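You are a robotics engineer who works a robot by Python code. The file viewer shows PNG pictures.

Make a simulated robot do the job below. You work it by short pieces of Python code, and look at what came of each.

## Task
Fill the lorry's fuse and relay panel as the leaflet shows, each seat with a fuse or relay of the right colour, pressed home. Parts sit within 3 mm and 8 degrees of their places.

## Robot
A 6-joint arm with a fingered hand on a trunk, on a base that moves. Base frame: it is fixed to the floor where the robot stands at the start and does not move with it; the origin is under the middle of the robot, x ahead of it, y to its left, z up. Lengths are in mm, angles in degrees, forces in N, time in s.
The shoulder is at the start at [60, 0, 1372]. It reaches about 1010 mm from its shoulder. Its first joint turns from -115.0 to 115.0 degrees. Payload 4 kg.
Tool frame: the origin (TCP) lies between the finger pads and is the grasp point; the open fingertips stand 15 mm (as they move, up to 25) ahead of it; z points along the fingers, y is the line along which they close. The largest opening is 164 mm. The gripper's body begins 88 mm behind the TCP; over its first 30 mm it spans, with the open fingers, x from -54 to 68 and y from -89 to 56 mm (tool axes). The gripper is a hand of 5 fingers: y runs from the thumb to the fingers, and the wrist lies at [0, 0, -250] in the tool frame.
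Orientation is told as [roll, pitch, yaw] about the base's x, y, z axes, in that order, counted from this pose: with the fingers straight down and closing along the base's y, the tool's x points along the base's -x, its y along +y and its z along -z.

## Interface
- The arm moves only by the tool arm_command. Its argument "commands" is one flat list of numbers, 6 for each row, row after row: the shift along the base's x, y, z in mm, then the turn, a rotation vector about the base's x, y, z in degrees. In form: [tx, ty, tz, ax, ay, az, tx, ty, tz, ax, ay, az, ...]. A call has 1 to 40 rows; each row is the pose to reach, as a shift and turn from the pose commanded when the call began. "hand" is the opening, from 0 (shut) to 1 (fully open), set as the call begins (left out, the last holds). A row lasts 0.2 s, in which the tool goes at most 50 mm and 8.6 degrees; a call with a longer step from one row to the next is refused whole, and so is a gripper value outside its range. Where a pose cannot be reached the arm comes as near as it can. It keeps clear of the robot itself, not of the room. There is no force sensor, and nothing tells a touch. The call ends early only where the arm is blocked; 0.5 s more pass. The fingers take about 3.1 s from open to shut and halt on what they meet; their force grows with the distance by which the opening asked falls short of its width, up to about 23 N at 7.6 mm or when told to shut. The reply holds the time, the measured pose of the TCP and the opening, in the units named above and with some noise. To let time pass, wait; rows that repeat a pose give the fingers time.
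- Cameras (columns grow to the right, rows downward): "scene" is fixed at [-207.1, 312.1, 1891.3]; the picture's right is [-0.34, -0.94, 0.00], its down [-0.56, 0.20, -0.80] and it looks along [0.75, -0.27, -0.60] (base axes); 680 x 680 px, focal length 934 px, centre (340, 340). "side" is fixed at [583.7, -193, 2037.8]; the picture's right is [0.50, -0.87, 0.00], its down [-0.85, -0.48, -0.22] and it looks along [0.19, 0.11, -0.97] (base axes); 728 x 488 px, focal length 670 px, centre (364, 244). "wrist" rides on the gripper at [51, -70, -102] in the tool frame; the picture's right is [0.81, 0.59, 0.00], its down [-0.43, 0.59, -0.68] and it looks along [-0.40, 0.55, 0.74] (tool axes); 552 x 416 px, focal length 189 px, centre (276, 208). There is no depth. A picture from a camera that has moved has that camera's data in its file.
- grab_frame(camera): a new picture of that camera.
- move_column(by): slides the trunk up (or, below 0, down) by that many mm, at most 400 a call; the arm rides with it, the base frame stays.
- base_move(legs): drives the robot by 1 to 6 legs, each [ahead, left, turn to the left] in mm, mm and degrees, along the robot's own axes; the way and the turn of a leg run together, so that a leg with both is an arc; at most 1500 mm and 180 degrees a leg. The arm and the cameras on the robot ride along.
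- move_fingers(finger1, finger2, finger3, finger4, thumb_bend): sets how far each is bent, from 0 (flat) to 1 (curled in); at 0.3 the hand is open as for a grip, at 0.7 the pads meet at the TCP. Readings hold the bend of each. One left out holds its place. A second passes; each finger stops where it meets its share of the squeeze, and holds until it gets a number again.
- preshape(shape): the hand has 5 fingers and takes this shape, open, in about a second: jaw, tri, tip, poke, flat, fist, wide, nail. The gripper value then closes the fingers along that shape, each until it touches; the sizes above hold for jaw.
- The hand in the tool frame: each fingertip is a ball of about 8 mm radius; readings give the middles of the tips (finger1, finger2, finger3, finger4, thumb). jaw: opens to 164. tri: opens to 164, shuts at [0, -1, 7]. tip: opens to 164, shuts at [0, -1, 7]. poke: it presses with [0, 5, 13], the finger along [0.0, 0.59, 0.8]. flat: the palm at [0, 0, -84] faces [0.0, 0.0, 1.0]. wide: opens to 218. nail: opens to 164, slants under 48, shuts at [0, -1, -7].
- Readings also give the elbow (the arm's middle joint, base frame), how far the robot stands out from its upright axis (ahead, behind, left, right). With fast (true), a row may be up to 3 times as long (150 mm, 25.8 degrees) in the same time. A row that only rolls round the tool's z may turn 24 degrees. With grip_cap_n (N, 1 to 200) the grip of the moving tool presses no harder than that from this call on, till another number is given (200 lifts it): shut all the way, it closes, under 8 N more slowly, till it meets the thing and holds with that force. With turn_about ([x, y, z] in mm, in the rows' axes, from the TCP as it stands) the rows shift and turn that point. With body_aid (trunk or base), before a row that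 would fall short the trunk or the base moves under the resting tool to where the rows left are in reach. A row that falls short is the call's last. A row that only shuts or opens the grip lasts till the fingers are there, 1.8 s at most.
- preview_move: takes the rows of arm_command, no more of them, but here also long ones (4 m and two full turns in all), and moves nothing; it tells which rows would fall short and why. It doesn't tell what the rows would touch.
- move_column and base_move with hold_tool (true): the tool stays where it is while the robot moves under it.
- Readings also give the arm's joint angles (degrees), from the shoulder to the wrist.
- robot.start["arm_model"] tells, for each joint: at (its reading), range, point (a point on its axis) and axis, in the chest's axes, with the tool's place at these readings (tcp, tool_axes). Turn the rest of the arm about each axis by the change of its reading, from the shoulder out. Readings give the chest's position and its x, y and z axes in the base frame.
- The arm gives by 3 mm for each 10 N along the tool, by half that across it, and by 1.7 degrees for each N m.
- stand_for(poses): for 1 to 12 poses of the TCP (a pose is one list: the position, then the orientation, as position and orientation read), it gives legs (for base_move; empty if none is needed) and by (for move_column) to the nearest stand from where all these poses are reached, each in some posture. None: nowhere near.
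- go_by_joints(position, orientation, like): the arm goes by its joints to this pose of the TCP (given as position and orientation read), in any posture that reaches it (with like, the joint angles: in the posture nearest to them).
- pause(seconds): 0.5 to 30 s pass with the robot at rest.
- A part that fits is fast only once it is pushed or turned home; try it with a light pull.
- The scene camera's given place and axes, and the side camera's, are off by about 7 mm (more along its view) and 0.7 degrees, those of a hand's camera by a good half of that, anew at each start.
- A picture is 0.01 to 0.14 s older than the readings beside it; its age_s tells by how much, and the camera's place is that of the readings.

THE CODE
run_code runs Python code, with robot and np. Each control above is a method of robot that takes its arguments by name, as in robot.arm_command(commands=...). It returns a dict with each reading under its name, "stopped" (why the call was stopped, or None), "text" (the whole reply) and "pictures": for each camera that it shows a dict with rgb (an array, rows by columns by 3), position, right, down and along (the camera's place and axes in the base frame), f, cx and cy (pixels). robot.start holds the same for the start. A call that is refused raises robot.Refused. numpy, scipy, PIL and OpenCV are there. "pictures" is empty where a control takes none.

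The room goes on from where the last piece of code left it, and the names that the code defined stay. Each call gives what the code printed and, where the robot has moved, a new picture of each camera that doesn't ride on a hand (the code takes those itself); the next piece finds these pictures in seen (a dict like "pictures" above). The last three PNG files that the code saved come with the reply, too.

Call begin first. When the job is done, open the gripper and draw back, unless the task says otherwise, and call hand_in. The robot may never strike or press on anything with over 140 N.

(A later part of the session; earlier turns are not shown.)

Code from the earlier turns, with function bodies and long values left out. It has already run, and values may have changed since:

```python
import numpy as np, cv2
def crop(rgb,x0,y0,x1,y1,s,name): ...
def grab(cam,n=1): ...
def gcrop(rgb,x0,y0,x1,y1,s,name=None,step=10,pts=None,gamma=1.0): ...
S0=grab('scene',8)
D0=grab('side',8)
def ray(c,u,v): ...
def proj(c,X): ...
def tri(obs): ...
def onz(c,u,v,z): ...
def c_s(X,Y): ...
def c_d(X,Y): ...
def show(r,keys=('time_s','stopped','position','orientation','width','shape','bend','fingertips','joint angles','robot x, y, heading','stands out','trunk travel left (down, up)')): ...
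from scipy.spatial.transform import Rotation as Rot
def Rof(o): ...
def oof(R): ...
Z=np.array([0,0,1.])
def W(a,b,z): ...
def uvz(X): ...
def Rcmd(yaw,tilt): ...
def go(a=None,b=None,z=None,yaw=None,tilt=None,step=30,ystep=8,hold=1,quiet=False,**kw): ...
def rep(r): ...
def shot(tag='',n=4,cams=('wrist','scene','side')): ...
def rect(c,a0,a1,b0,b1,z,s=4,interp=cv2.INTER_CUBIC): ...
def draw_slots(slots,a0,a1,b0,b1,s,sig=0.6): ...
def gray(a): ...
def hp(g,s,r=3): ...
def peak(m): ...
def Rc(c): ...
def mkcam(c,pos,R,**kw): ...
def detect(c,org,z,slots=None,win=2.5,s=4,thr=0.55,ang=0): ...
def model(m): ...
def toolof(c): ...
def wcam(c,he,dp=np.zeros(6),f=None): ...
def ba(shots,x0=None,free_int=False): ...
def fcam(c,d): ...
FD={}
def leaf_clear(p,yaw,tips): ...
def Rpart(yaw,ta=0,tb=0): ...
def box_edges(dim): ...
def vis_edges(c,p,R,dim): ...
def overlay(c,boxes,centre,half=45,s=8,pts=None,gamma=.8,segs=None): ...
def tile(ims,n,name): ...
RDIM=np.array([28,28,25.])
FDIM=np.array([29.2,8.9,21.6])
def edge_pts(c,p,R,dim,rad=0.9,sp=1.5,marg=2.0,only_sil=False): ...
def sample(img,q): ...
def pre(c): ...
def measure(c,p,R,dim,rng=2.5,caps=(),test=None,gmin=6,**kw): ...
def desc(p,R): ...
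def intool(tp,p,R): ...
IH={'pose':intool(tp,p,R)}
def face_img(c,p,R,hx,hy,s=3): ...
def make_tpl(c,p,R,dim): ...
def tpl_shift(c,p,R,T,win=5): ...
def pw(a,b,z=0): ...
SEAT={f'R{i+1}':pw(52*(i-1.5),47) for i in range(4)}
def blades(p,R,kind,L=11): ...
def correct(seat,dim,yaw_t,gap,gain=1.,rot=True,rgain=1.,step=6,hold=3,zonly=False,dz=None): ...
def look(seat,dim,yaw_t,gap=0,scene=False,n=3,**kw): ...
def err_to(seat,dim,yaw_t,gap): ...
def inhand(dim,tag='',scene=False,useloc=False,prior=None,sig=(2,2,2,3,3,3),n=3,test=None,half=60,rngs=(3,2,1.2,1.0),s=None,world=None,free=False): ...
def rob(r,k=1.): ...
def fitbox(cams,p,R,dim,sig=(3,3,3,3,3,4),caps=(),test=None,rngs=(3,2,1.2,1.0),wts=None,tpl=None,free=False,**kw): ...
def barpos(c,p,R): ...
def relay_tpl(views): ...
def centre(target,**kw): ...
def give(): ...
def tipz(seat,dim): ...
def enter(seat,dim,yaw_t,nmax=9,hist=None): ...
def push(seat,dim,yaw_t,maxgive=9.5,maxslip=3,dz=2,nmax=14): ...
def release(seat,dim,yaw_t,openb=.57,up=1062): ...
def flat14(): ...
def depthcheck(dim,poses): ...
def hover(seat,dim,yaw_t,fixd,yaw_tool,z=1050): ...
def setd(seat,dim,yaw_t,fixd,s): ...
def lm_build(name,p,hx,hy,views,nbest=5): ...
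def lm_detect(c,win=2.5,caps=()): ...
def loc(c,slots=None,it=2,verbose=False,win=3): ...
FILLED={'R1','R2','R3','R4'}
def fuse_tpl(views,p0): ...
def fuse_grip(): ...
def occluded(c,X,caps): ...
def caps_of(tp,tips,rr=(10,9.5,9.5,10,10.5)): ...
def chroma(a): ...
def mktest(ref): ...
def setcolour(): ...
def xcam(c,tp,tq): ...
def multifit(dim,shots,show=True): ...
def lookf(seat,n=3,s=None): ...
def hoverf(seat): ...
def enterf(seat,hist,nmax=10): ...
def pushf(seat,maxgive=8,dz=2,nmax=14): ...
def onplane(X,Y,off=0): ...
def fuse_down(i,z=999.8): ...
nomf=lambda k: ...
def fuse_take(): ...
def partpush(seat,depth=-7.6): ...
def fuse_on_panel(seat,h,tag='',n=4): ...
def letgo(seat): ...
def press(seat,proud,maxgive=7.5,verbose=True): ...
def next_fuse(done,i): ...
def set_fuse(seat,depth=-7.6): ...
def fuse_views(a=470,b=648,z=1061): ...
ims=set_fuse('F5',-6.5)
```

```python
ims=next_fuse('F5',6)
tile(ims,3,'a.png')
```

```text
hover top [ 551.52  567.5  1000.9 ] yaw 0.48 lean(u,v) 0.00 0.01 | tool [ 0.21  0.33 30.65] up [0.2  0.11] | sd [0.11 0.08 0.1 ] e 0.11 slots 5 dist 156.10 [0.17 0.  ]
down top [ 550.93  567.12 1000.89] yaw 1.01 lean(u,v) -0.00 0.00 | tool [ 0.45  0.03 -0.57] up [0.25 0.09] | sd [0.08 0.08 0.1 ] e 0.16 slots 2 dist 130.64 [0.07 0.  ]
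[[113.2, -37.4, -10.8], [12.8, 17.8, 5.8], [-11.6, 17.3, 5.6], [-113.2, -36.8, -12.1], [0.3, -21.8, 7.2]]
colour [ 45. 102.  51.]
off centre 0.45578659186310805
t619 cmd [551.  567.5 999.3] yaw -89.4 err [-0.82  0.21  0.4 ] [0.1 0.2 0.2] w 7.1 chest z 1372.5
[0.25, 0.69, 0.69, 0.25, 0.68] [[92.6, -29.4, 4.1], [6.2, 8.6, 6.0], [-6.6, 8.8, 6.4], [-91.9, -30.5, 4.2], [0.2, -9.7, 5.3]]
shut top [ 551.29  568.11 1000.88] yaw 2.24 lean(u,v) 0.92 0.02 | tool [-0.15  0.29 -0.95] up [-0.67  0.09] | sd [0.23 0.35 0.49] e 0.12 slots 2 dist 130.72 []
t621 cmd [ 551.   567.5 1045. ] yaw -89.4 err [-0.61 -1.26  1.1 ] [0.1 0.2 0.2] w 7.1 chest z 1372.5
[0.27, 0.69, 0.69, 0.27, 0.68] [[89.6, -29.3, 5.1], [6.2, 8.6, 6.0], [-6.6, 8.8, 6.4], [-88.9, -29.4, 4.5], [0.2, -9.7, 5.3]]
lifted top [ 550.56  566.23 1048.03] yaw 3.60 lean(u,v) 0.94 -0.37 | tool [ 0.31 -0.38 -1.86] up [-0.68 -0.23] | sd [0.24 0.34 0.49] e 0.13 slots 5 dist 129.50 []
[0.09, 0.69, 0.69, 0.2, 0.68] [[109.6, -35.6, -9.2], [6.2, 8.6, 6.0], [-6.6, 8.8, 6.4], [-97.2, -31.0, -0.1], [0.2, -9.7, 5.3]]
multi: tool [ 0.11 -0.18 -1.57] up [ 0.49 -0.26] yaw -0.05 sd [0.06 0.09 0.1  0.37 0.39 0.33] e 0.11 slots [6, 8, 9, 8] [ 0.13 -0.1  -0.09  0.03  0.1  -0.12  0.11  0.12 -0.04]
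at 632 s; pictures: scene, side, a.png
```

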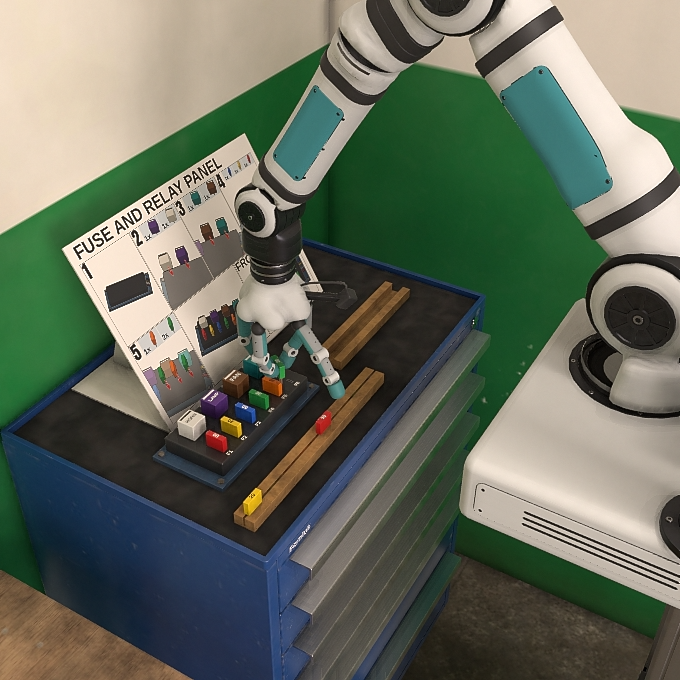

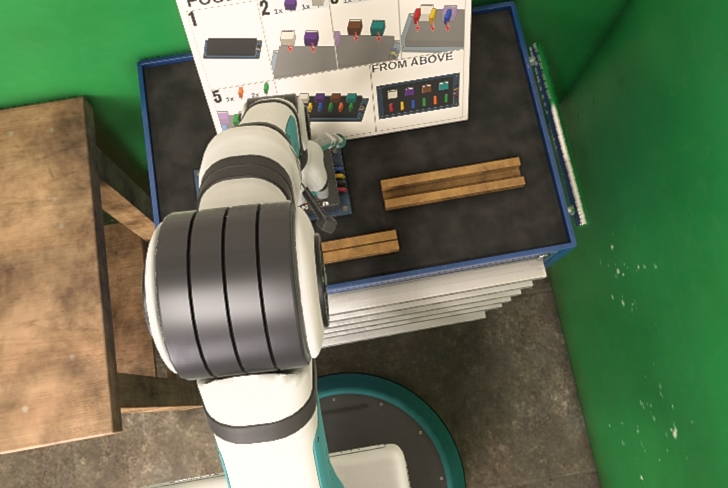

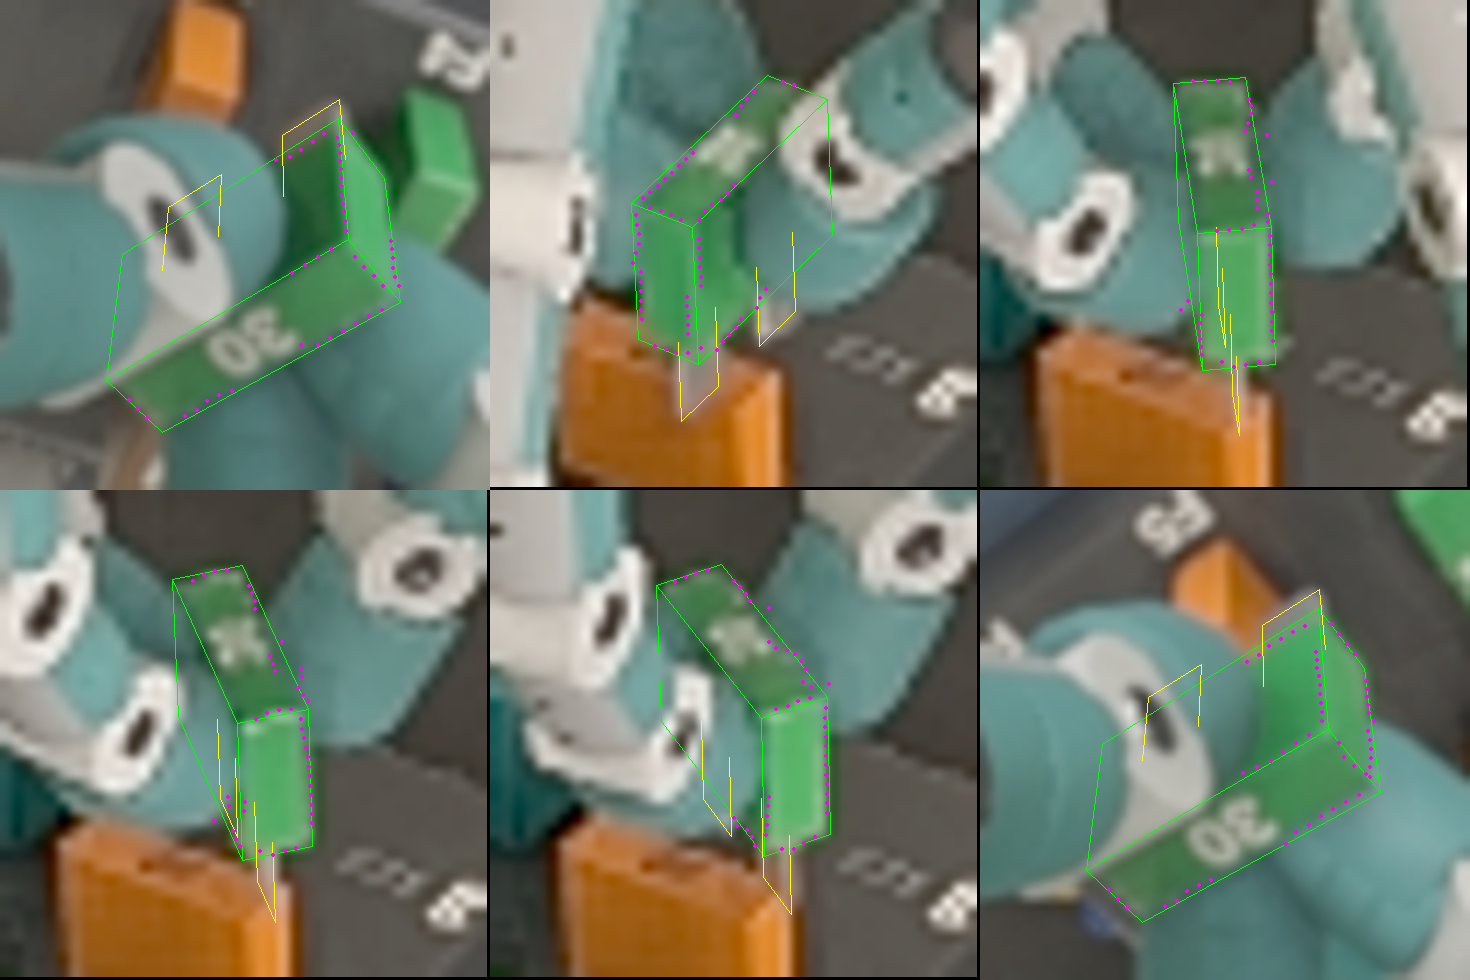

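```python
ims=set_fuse('F6',-6.5)
tile(ims,2,'a.png')
```

```text
cmd [ 510.05  663.44 1041.43] | tip-seat [ 0.02 -0.69 14.37] rot [-0.18 -0.07 -0.05] | give 0.4 | seen: top [ 0.04 -0.08  0.09] tip [-0.77 -0.29  0.1 ] rot [-0.35  1.36  0.19] n 6
cmd [ 510.07  663.91 1035.13] | tip-seat [0.71 0.47 8.33] rot [-0.31 -0.02  0.02] | give 0.6 | seen: top [ 0.01 -0.06  0.05] tip [-0.81 -0.19  0.06] rot [-0.22  1.38  0.04] n 6
cmd [ 509.64  663.63 1030.8 ] | tip-seat [1.08 0.24 3.53] rot [-0.24 -0.02 -0.  ] | give 0.2 | seen: top [ 0.03 -0.07  0.06] tip [-0.7  -0.2   0.07] rot [-0.23  1.23  0.  ] n 5
[0.11 0.19 0.31] {'L3': [0.01, 0.02], 'L4': [-0.03, 0.03], 'L5': [0.01, -0.03], 'L6': [-0.01, -0.02], 'T2': [-0.04, -0.02]}
cmd [ 508.95  663.41 1029.5 ] | tip-seat [1.02 0.6  2.87] rot [-0.24 -0.04  0.01] | give 0.8 | seen: top [-0.   -0.05  0.03] tip [-0.97 -0.21  0.04] rot [-0.28  1.62  0.13] n 5
cmd [ 508.62  663.21 1028.2 ] | tip-seat [ 1.41 -0.07  0.75] rot [-0.24  0.02  0.02] | give -0.0 | seen: top [ 0.02 -0.06  0.05] tip [-0.88 -0.18  0.07] rot [-0.2  1.5  0. ] n 5
cmd [ 508.26  663.23 1027.2 ] | tip-seat [ 0.34 -0.37 -0.28] rot [-0.28 -0.01 -0.05] | give -0.0 | seen: top [ 0.05 -0.08  0.09] tip [-0.5  -0.24  0.1 ] rot [-0.27  0.93  0.04] n 5
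cmd [ 508.26  663.23 1026.2 ] | tip-seat [ 0.33 -0.16 -0.91] rot [-0.2   0.04  0.04] | give 0.3 | seen: top [ 0.06 -0.08  0.08] tip [-0.66 -0.4   0.09] rot [-0.54  1.21  0.25] n 5
cmd [ 508.26  663.23 1025.2 ] | tip-seat [-0.   -0.01 -1.77] rot [-0.29 -0.01 -0.02] | give 0.5 | seen: top [ 0.04 -0.03  0.03] tip [-0.77 -0.45  0.04] rot [-0.7   1.37 -0.08] n 5
cmd [ 508.26  663.23 1024.2 ] | tip-seat [-0.15  0.18 -2.36] rot [-0.28 -0.02 -0.06] | give 0.9 | seen: top [ 0.09 -0.09  0.2 ] tip [-0.67 -0.42  0.21] rot [-0.55  1.28  0.  ] n 5
cmd [ 508.26  663.23 1023.2 ] | tip-seat [-0.39  0.51 -2.99] rot [-0.24  0.03  0.03] | give 1.2 | seen: top [ 0.05 -0.06  0.23] tip [-0.51 -0.47  0.24] rot [-0.69  0.93 -0.16] n 5
entered
cmd [ 508.26  663.23 1021.6 ] | tip-seat [-0.5   0.75 -3.99] rot [-0.25  0.03 -0.02] | give 1.8 | seen: top [ 0.05 -0.05  0.29] tip [ 0.1  -0.56  0.3 ] rot [-0.86 -0.09 -0.33] n 5
cmd [ 508.26  663.23 1020.  ] | tip-seat [-0.85  0.66 -5.61] rot [-0.25 -0.08 -0.08] | give 1.8 | seen: top [ 0.12 -0.16  0.48] tip [ 1.73 -0.76  0.53] rot [-1.02 -2.72 -0.02] n 5
cmd [ 508.26  663.23 1019.  ] | tip-seat [-0.58  0.43 -6.5 ] rot [-0.35  0.01 -0.  ] | give 1.9 | seen: top [-0.01 -0.06  0.24] tip [ 0.53 -0.38  0.25] rot [-0.54 -0.9  -0.21] n 5
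cmd [ 508.26  663.23 1020.43] | tip-seat [-0.57  0.42 -6.31] rot [-0.42  0.04  0.  ] | give 0.7 | seen: top [ 0.03 -0.1   0.14] tip [ 0.32 -0.35  0.14] rot [-0.43 -0.49  0.16] n 5
[0.09, 0.67, 0.67, 0.2, 0.63] [[109.6, -35.6, -9.2], [9.6, 11.9, 8.0], [-8.3, 12.0, 6.5], [-97.2, -31.0, -0.1], [-0.1, -22.4, 6.3]]
free cmd [ 508.26  663.23 1046.93] tcp-cmd [0.61 0.26 0.09] | proud by 6.53 top [ 510.6   663.84 1023.03] yaw 90.71 lean(u,v) 0.35 0.49 pts [62, 66] n 6
[0.09, 0.68, 0.68, 0.2, 0.67] [[109.6, -35.6, -9.2], [7.4, 8.8, 6.6], [-6.3, 9.3, 7.4], [-97.2, -31.0, -0.1], [0.7, -13.1, 6.4]]
cmd [ 519.28  663.44 1041.03] pads over seated top [ 1.13 -0.61  9.71] give 0.2 n 6
cmd [ 518.48  663.87 1041.03] pads over seated top [0.47 0.47 9.71] give 0.2 n 6
cmd [ 518.48  663.87 1039.03] pads over seated top [ 1.08 -0.19  7.87] give 0.3 n 6
cmd [ 518.48  663.87 1037.03] pads over seated top [ 1.66 -1.34  6.67] give 1.1 n 6
cmd [ 518.48  663.87 1035.03] pads over seated top [0.86 0.88 5.97] give 2.4 n 6
cmd [ 518.48  663.87 1033.03] pads over seated top [1.3  1.52 6.32] give 3.5 n 6
cmd [ 518.48  663.87 1031.03] pads over seated top [1.62 0.77 3.85] give 4.5 n 6
cmd [ 518.48  663.87 1029.03] pads over seated top [1.77 1.67 3.88] give 6.0 n 6
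cmd [ 518.48  663.87 1027.03] pads over seated top [1.99 2.27 0.5 ] give 4.0 n 6
cmd [ 518.48  663.87 1025.03] pads over seated top [ 1.42  1.65 -0.78] give 6.0 n 6
cmd [ 518.48  663.87 1023.03] pads over seated top [ 2.28  1.59 -0.45] give 7.7 n 6
pressed cmd [ 518.48  663.87 1047.5 ] tcp-cmd [ 1.68 -0.48 -0.12] | proud by -0.09 top [ 510.16  663.25 1016.41] yaw 90.98 lean(u,v) -0.17 0.94 pts [61, 91] n 6
at 662 s; pictures: scene, side, a.png
```

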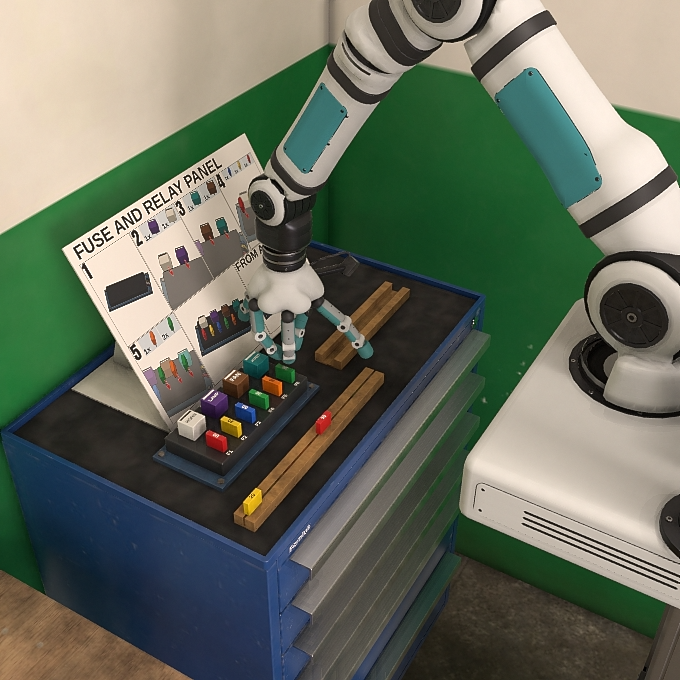

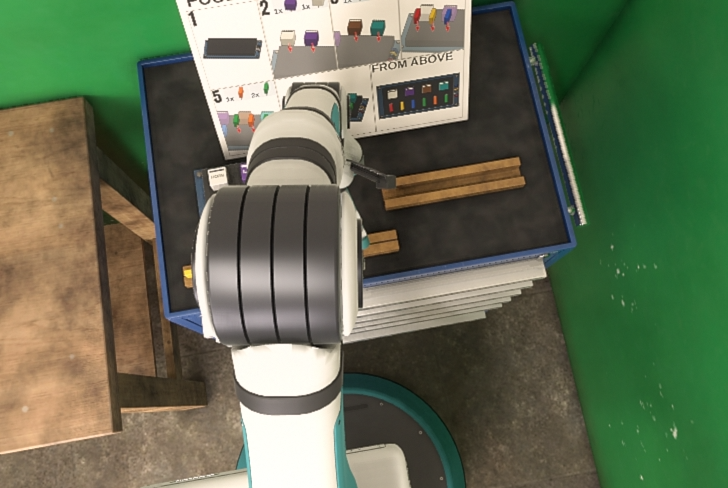

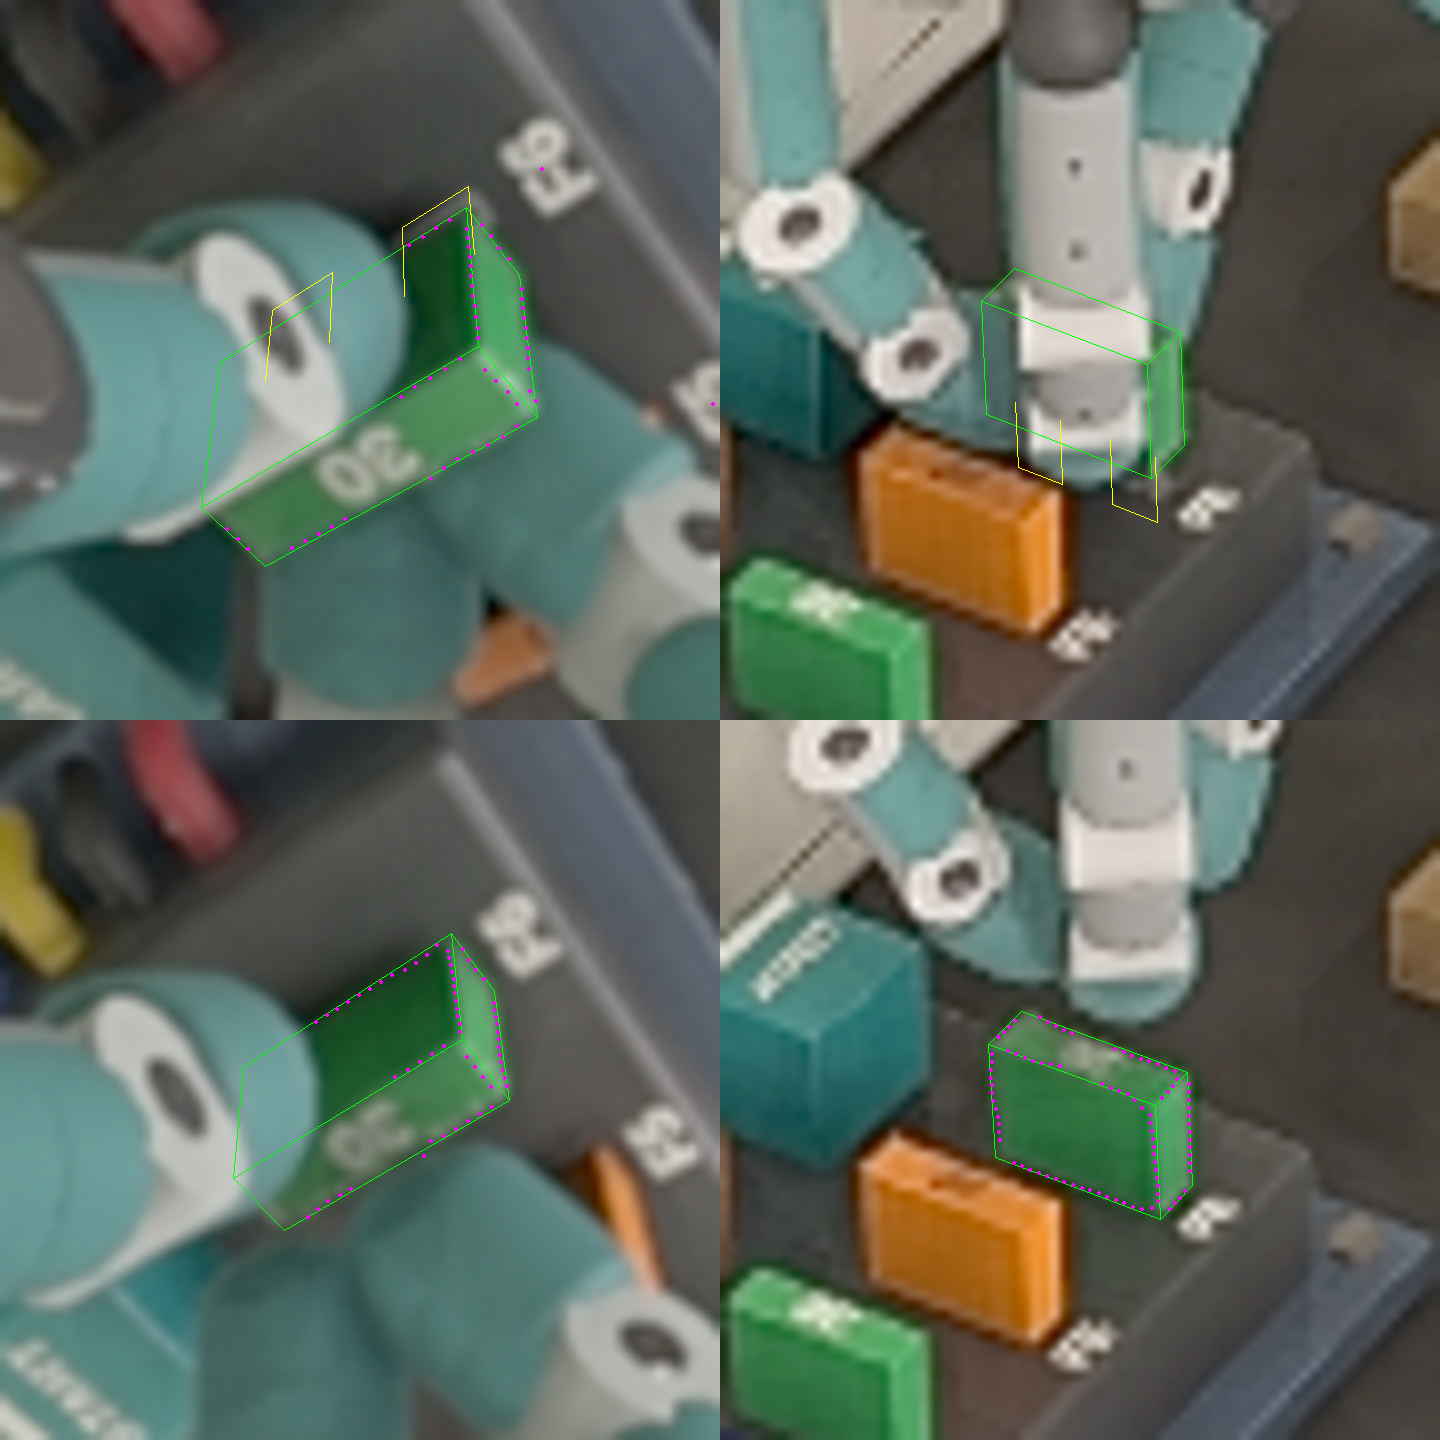

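```python
FILLED.add('F6')
go(z=1075,step=15,hold=0,quiet=True);go(470,630,1080,-30,hold=0,quiet=True)
robot.preshape(shape='tri');robot.arm_command(commands=[0]*6,hand=1.0)
FS=[]
for p in [(430,660,1085,-90),(425,640,1075,-54),(425,650,1078,-20),(425,570,1055,-54)]:
    go(*p,hold=4,quiet=True);s=shot('final',5,cams=('wrist',));c,tp,det=loc(s['wrist']);s['wc']=c;FS.append(s);print(len(det))
go(z=1110,hold=0,quiet=True)
go(780,470,1215,-20,hold=3)
s=shot('end',8);cs=fcam(s['scene'],FD['scene']);cd=fcam(s['side'],FD['side'])
nom={f'R{i}':(SEAT[f'R{i}']+25*Z,Rpart(.58),RDIM) for i in (1,2,3,4)};nom.update({f'F{i}':nomf(f'F{i}') for i in range(1,7)})
for k,(p0,R_,dm) in nom.items():
    p,R,pts,sd,e=fitbox([cs,cd]+[x['wc'] for x in FS[:3]],p0,R_,dm,sig=(2,2,2,1,1,2),rngs=(1.5,1,1),free=True);print(k,'offset',uvz(p-p0),'turn',uvz(Rot.from_matrix(R@R_.T).as_rotvec(degrees=True)),round(e,2))
B=list(nom.values());ctr=pw(0,22,10)
tile([overlay(cs,B,ctr,72,5),overlay(cd,[],ctr,72,5),overlay(FS[1]['wc'],[],ctr,120,3),overlay(FS[3]['wc'],[],ctr,90,4)],2,'a.png')
d1=np.abs(s['scene']['rgb'].astype(int)-S0['rgb']).max(2)[110:580,0:500];d2=np.abs(s['side']['rgb'].astype(int)-D0['rgb']).max(2)[0:370,100:600]
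tile([np.dstack([np.clip(d*3,0,255).astype(np.uint8)]*3) for d in (d1,d2)],2,'b.png')
```

```text
10
10
9
4
t680 cmd [ 780.  470. 1215.] yaw -20.0 err [ 2.73 -2.34  3.4 ] [-0.13 -0.06 -0.3 ] w 163.9 chest z 1371.2
R1 offset [-0.04 -0.24  0.5 ] turn [0.67 0.28 1.43] 0.12
R2 offset [-0.39 -0.62  0.05] turn [0.2  0.29 0.31] 0.18
R3 offset [ 0.04 -0.31 -0.3 ] turn [ 0.52 -0.5  -2.21] 0.15
R4 offset [-0.56 -0.63  0.22] turn [-0.36 -0.17 -0.92] 0.14
F1 offset [0.12 0.17 0.  ] turn [-1.13  0.92  0.32] 0.13
F2 offset [-0.26 -0.22  0.1 ] turn [-0.54  0.19  0.25] 0.12
F3 offset [-0.18  0.06  0.06] turn [-1.26 -0.07 -0.01] 0.12
F4 offset [-0.25  0.11 -0.  ] turn [-0.66 -0.5  -0.46] 0.1
F5 offset [ 0.14  0.1  -0.06] turn [-0.64  0.15 -0.54] 0.11
F6 offset [ 0.08 -0.04 -0.26] turn [-0.67 -0.15 -0.57] 0.11
at 680 s; pictures: scene, side, a.png, b.png
```

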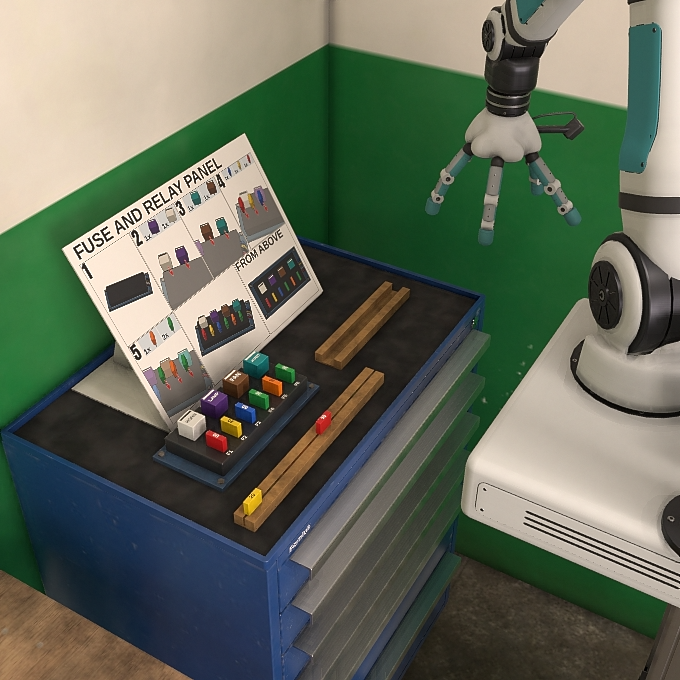

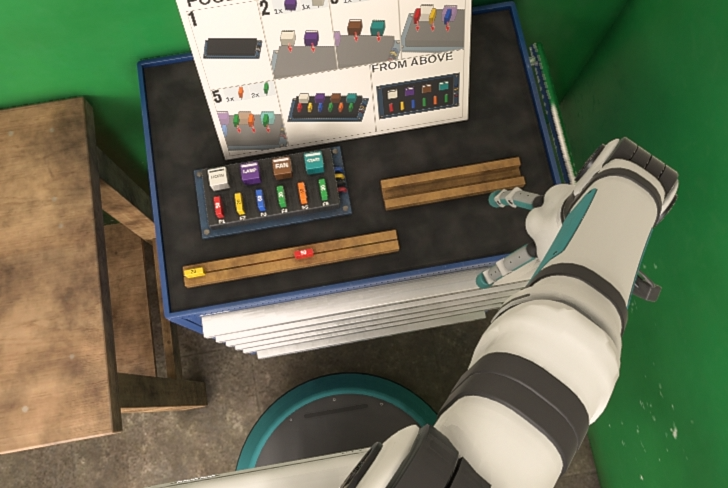

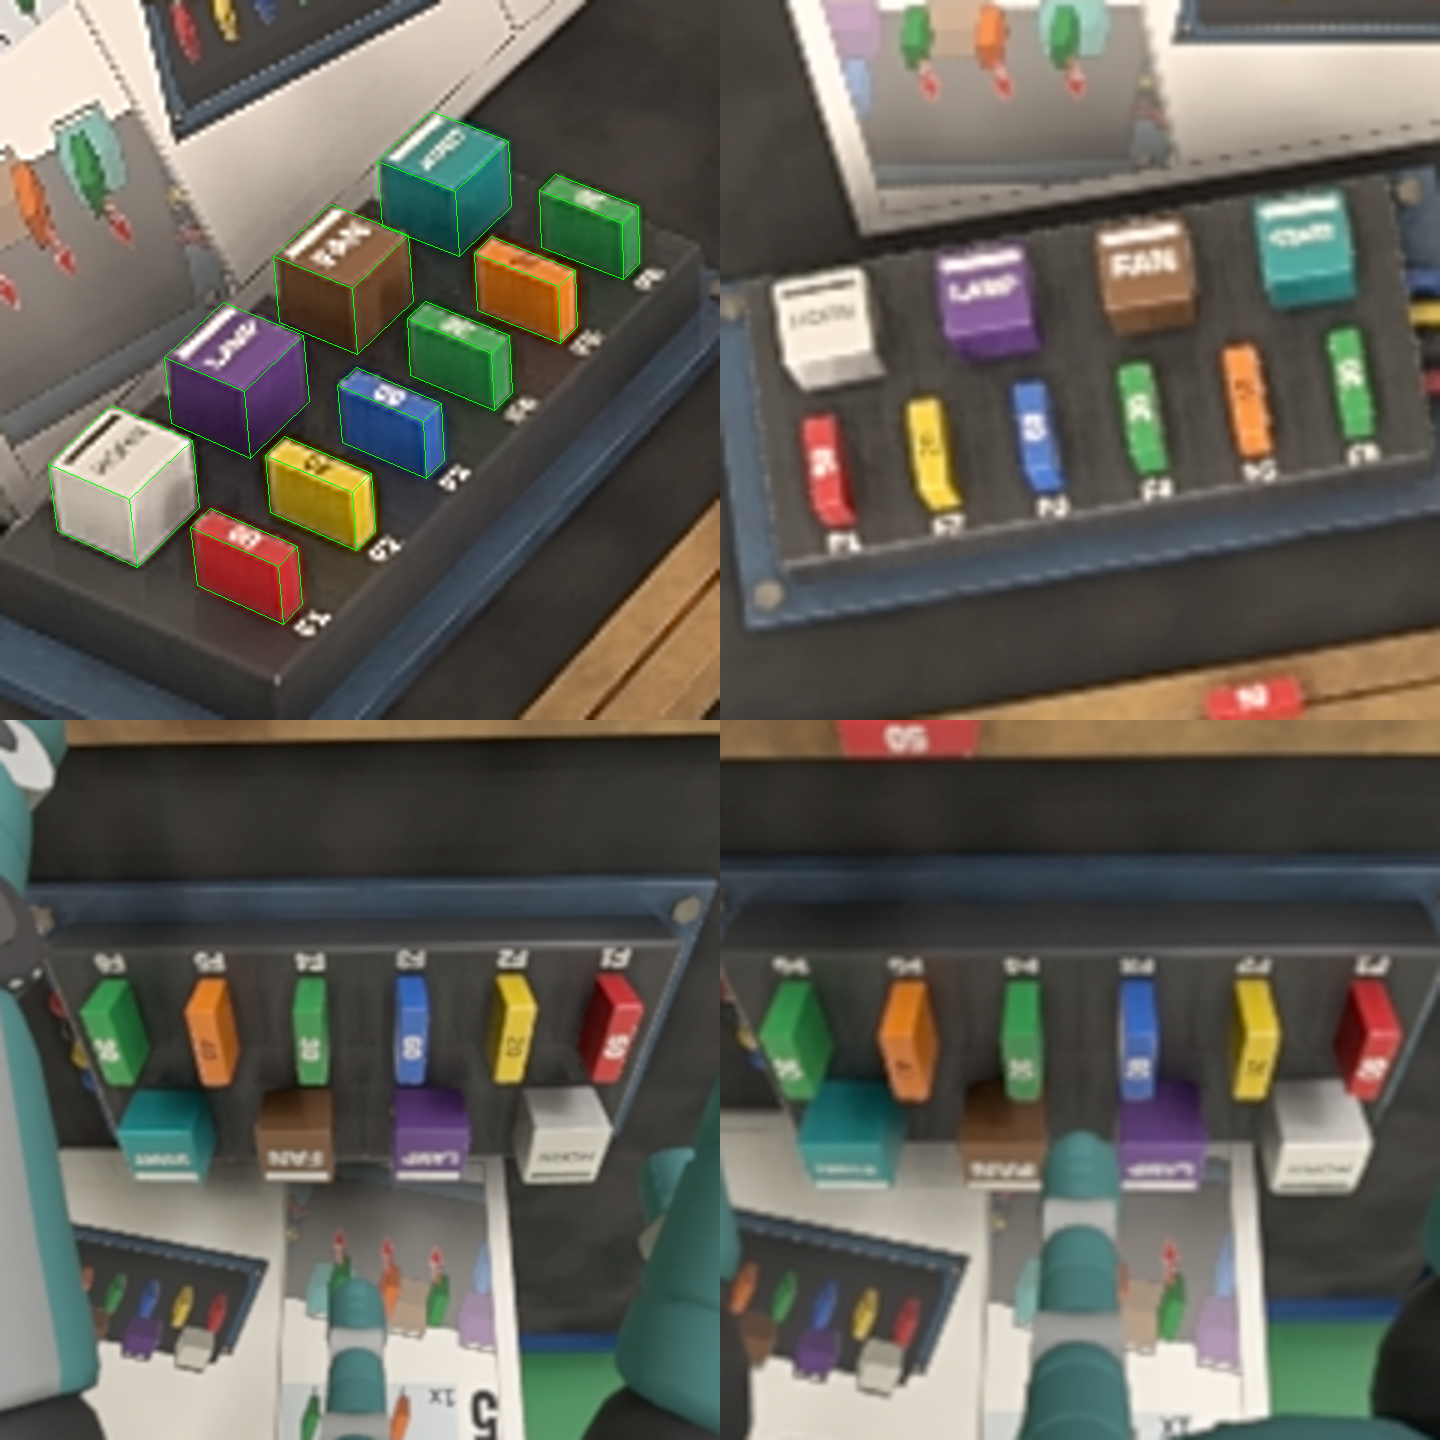

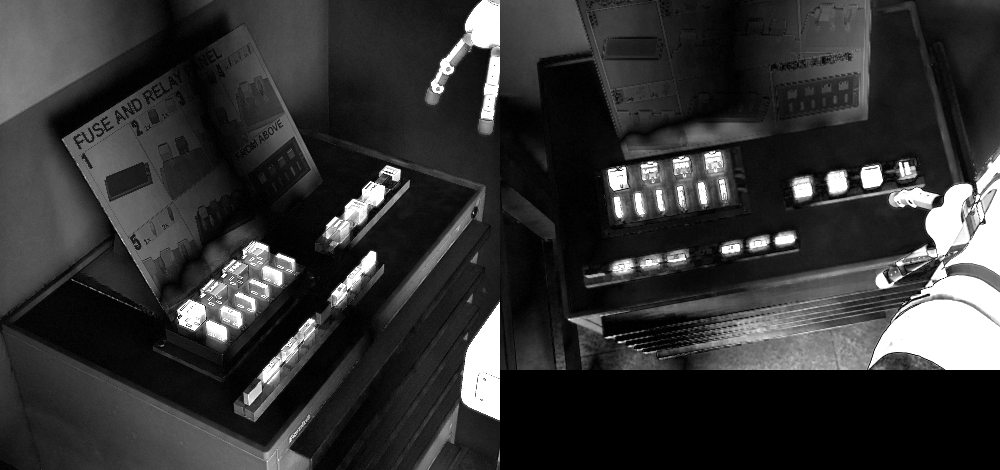

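Request:
hand_in()

```text
Handed in.
```

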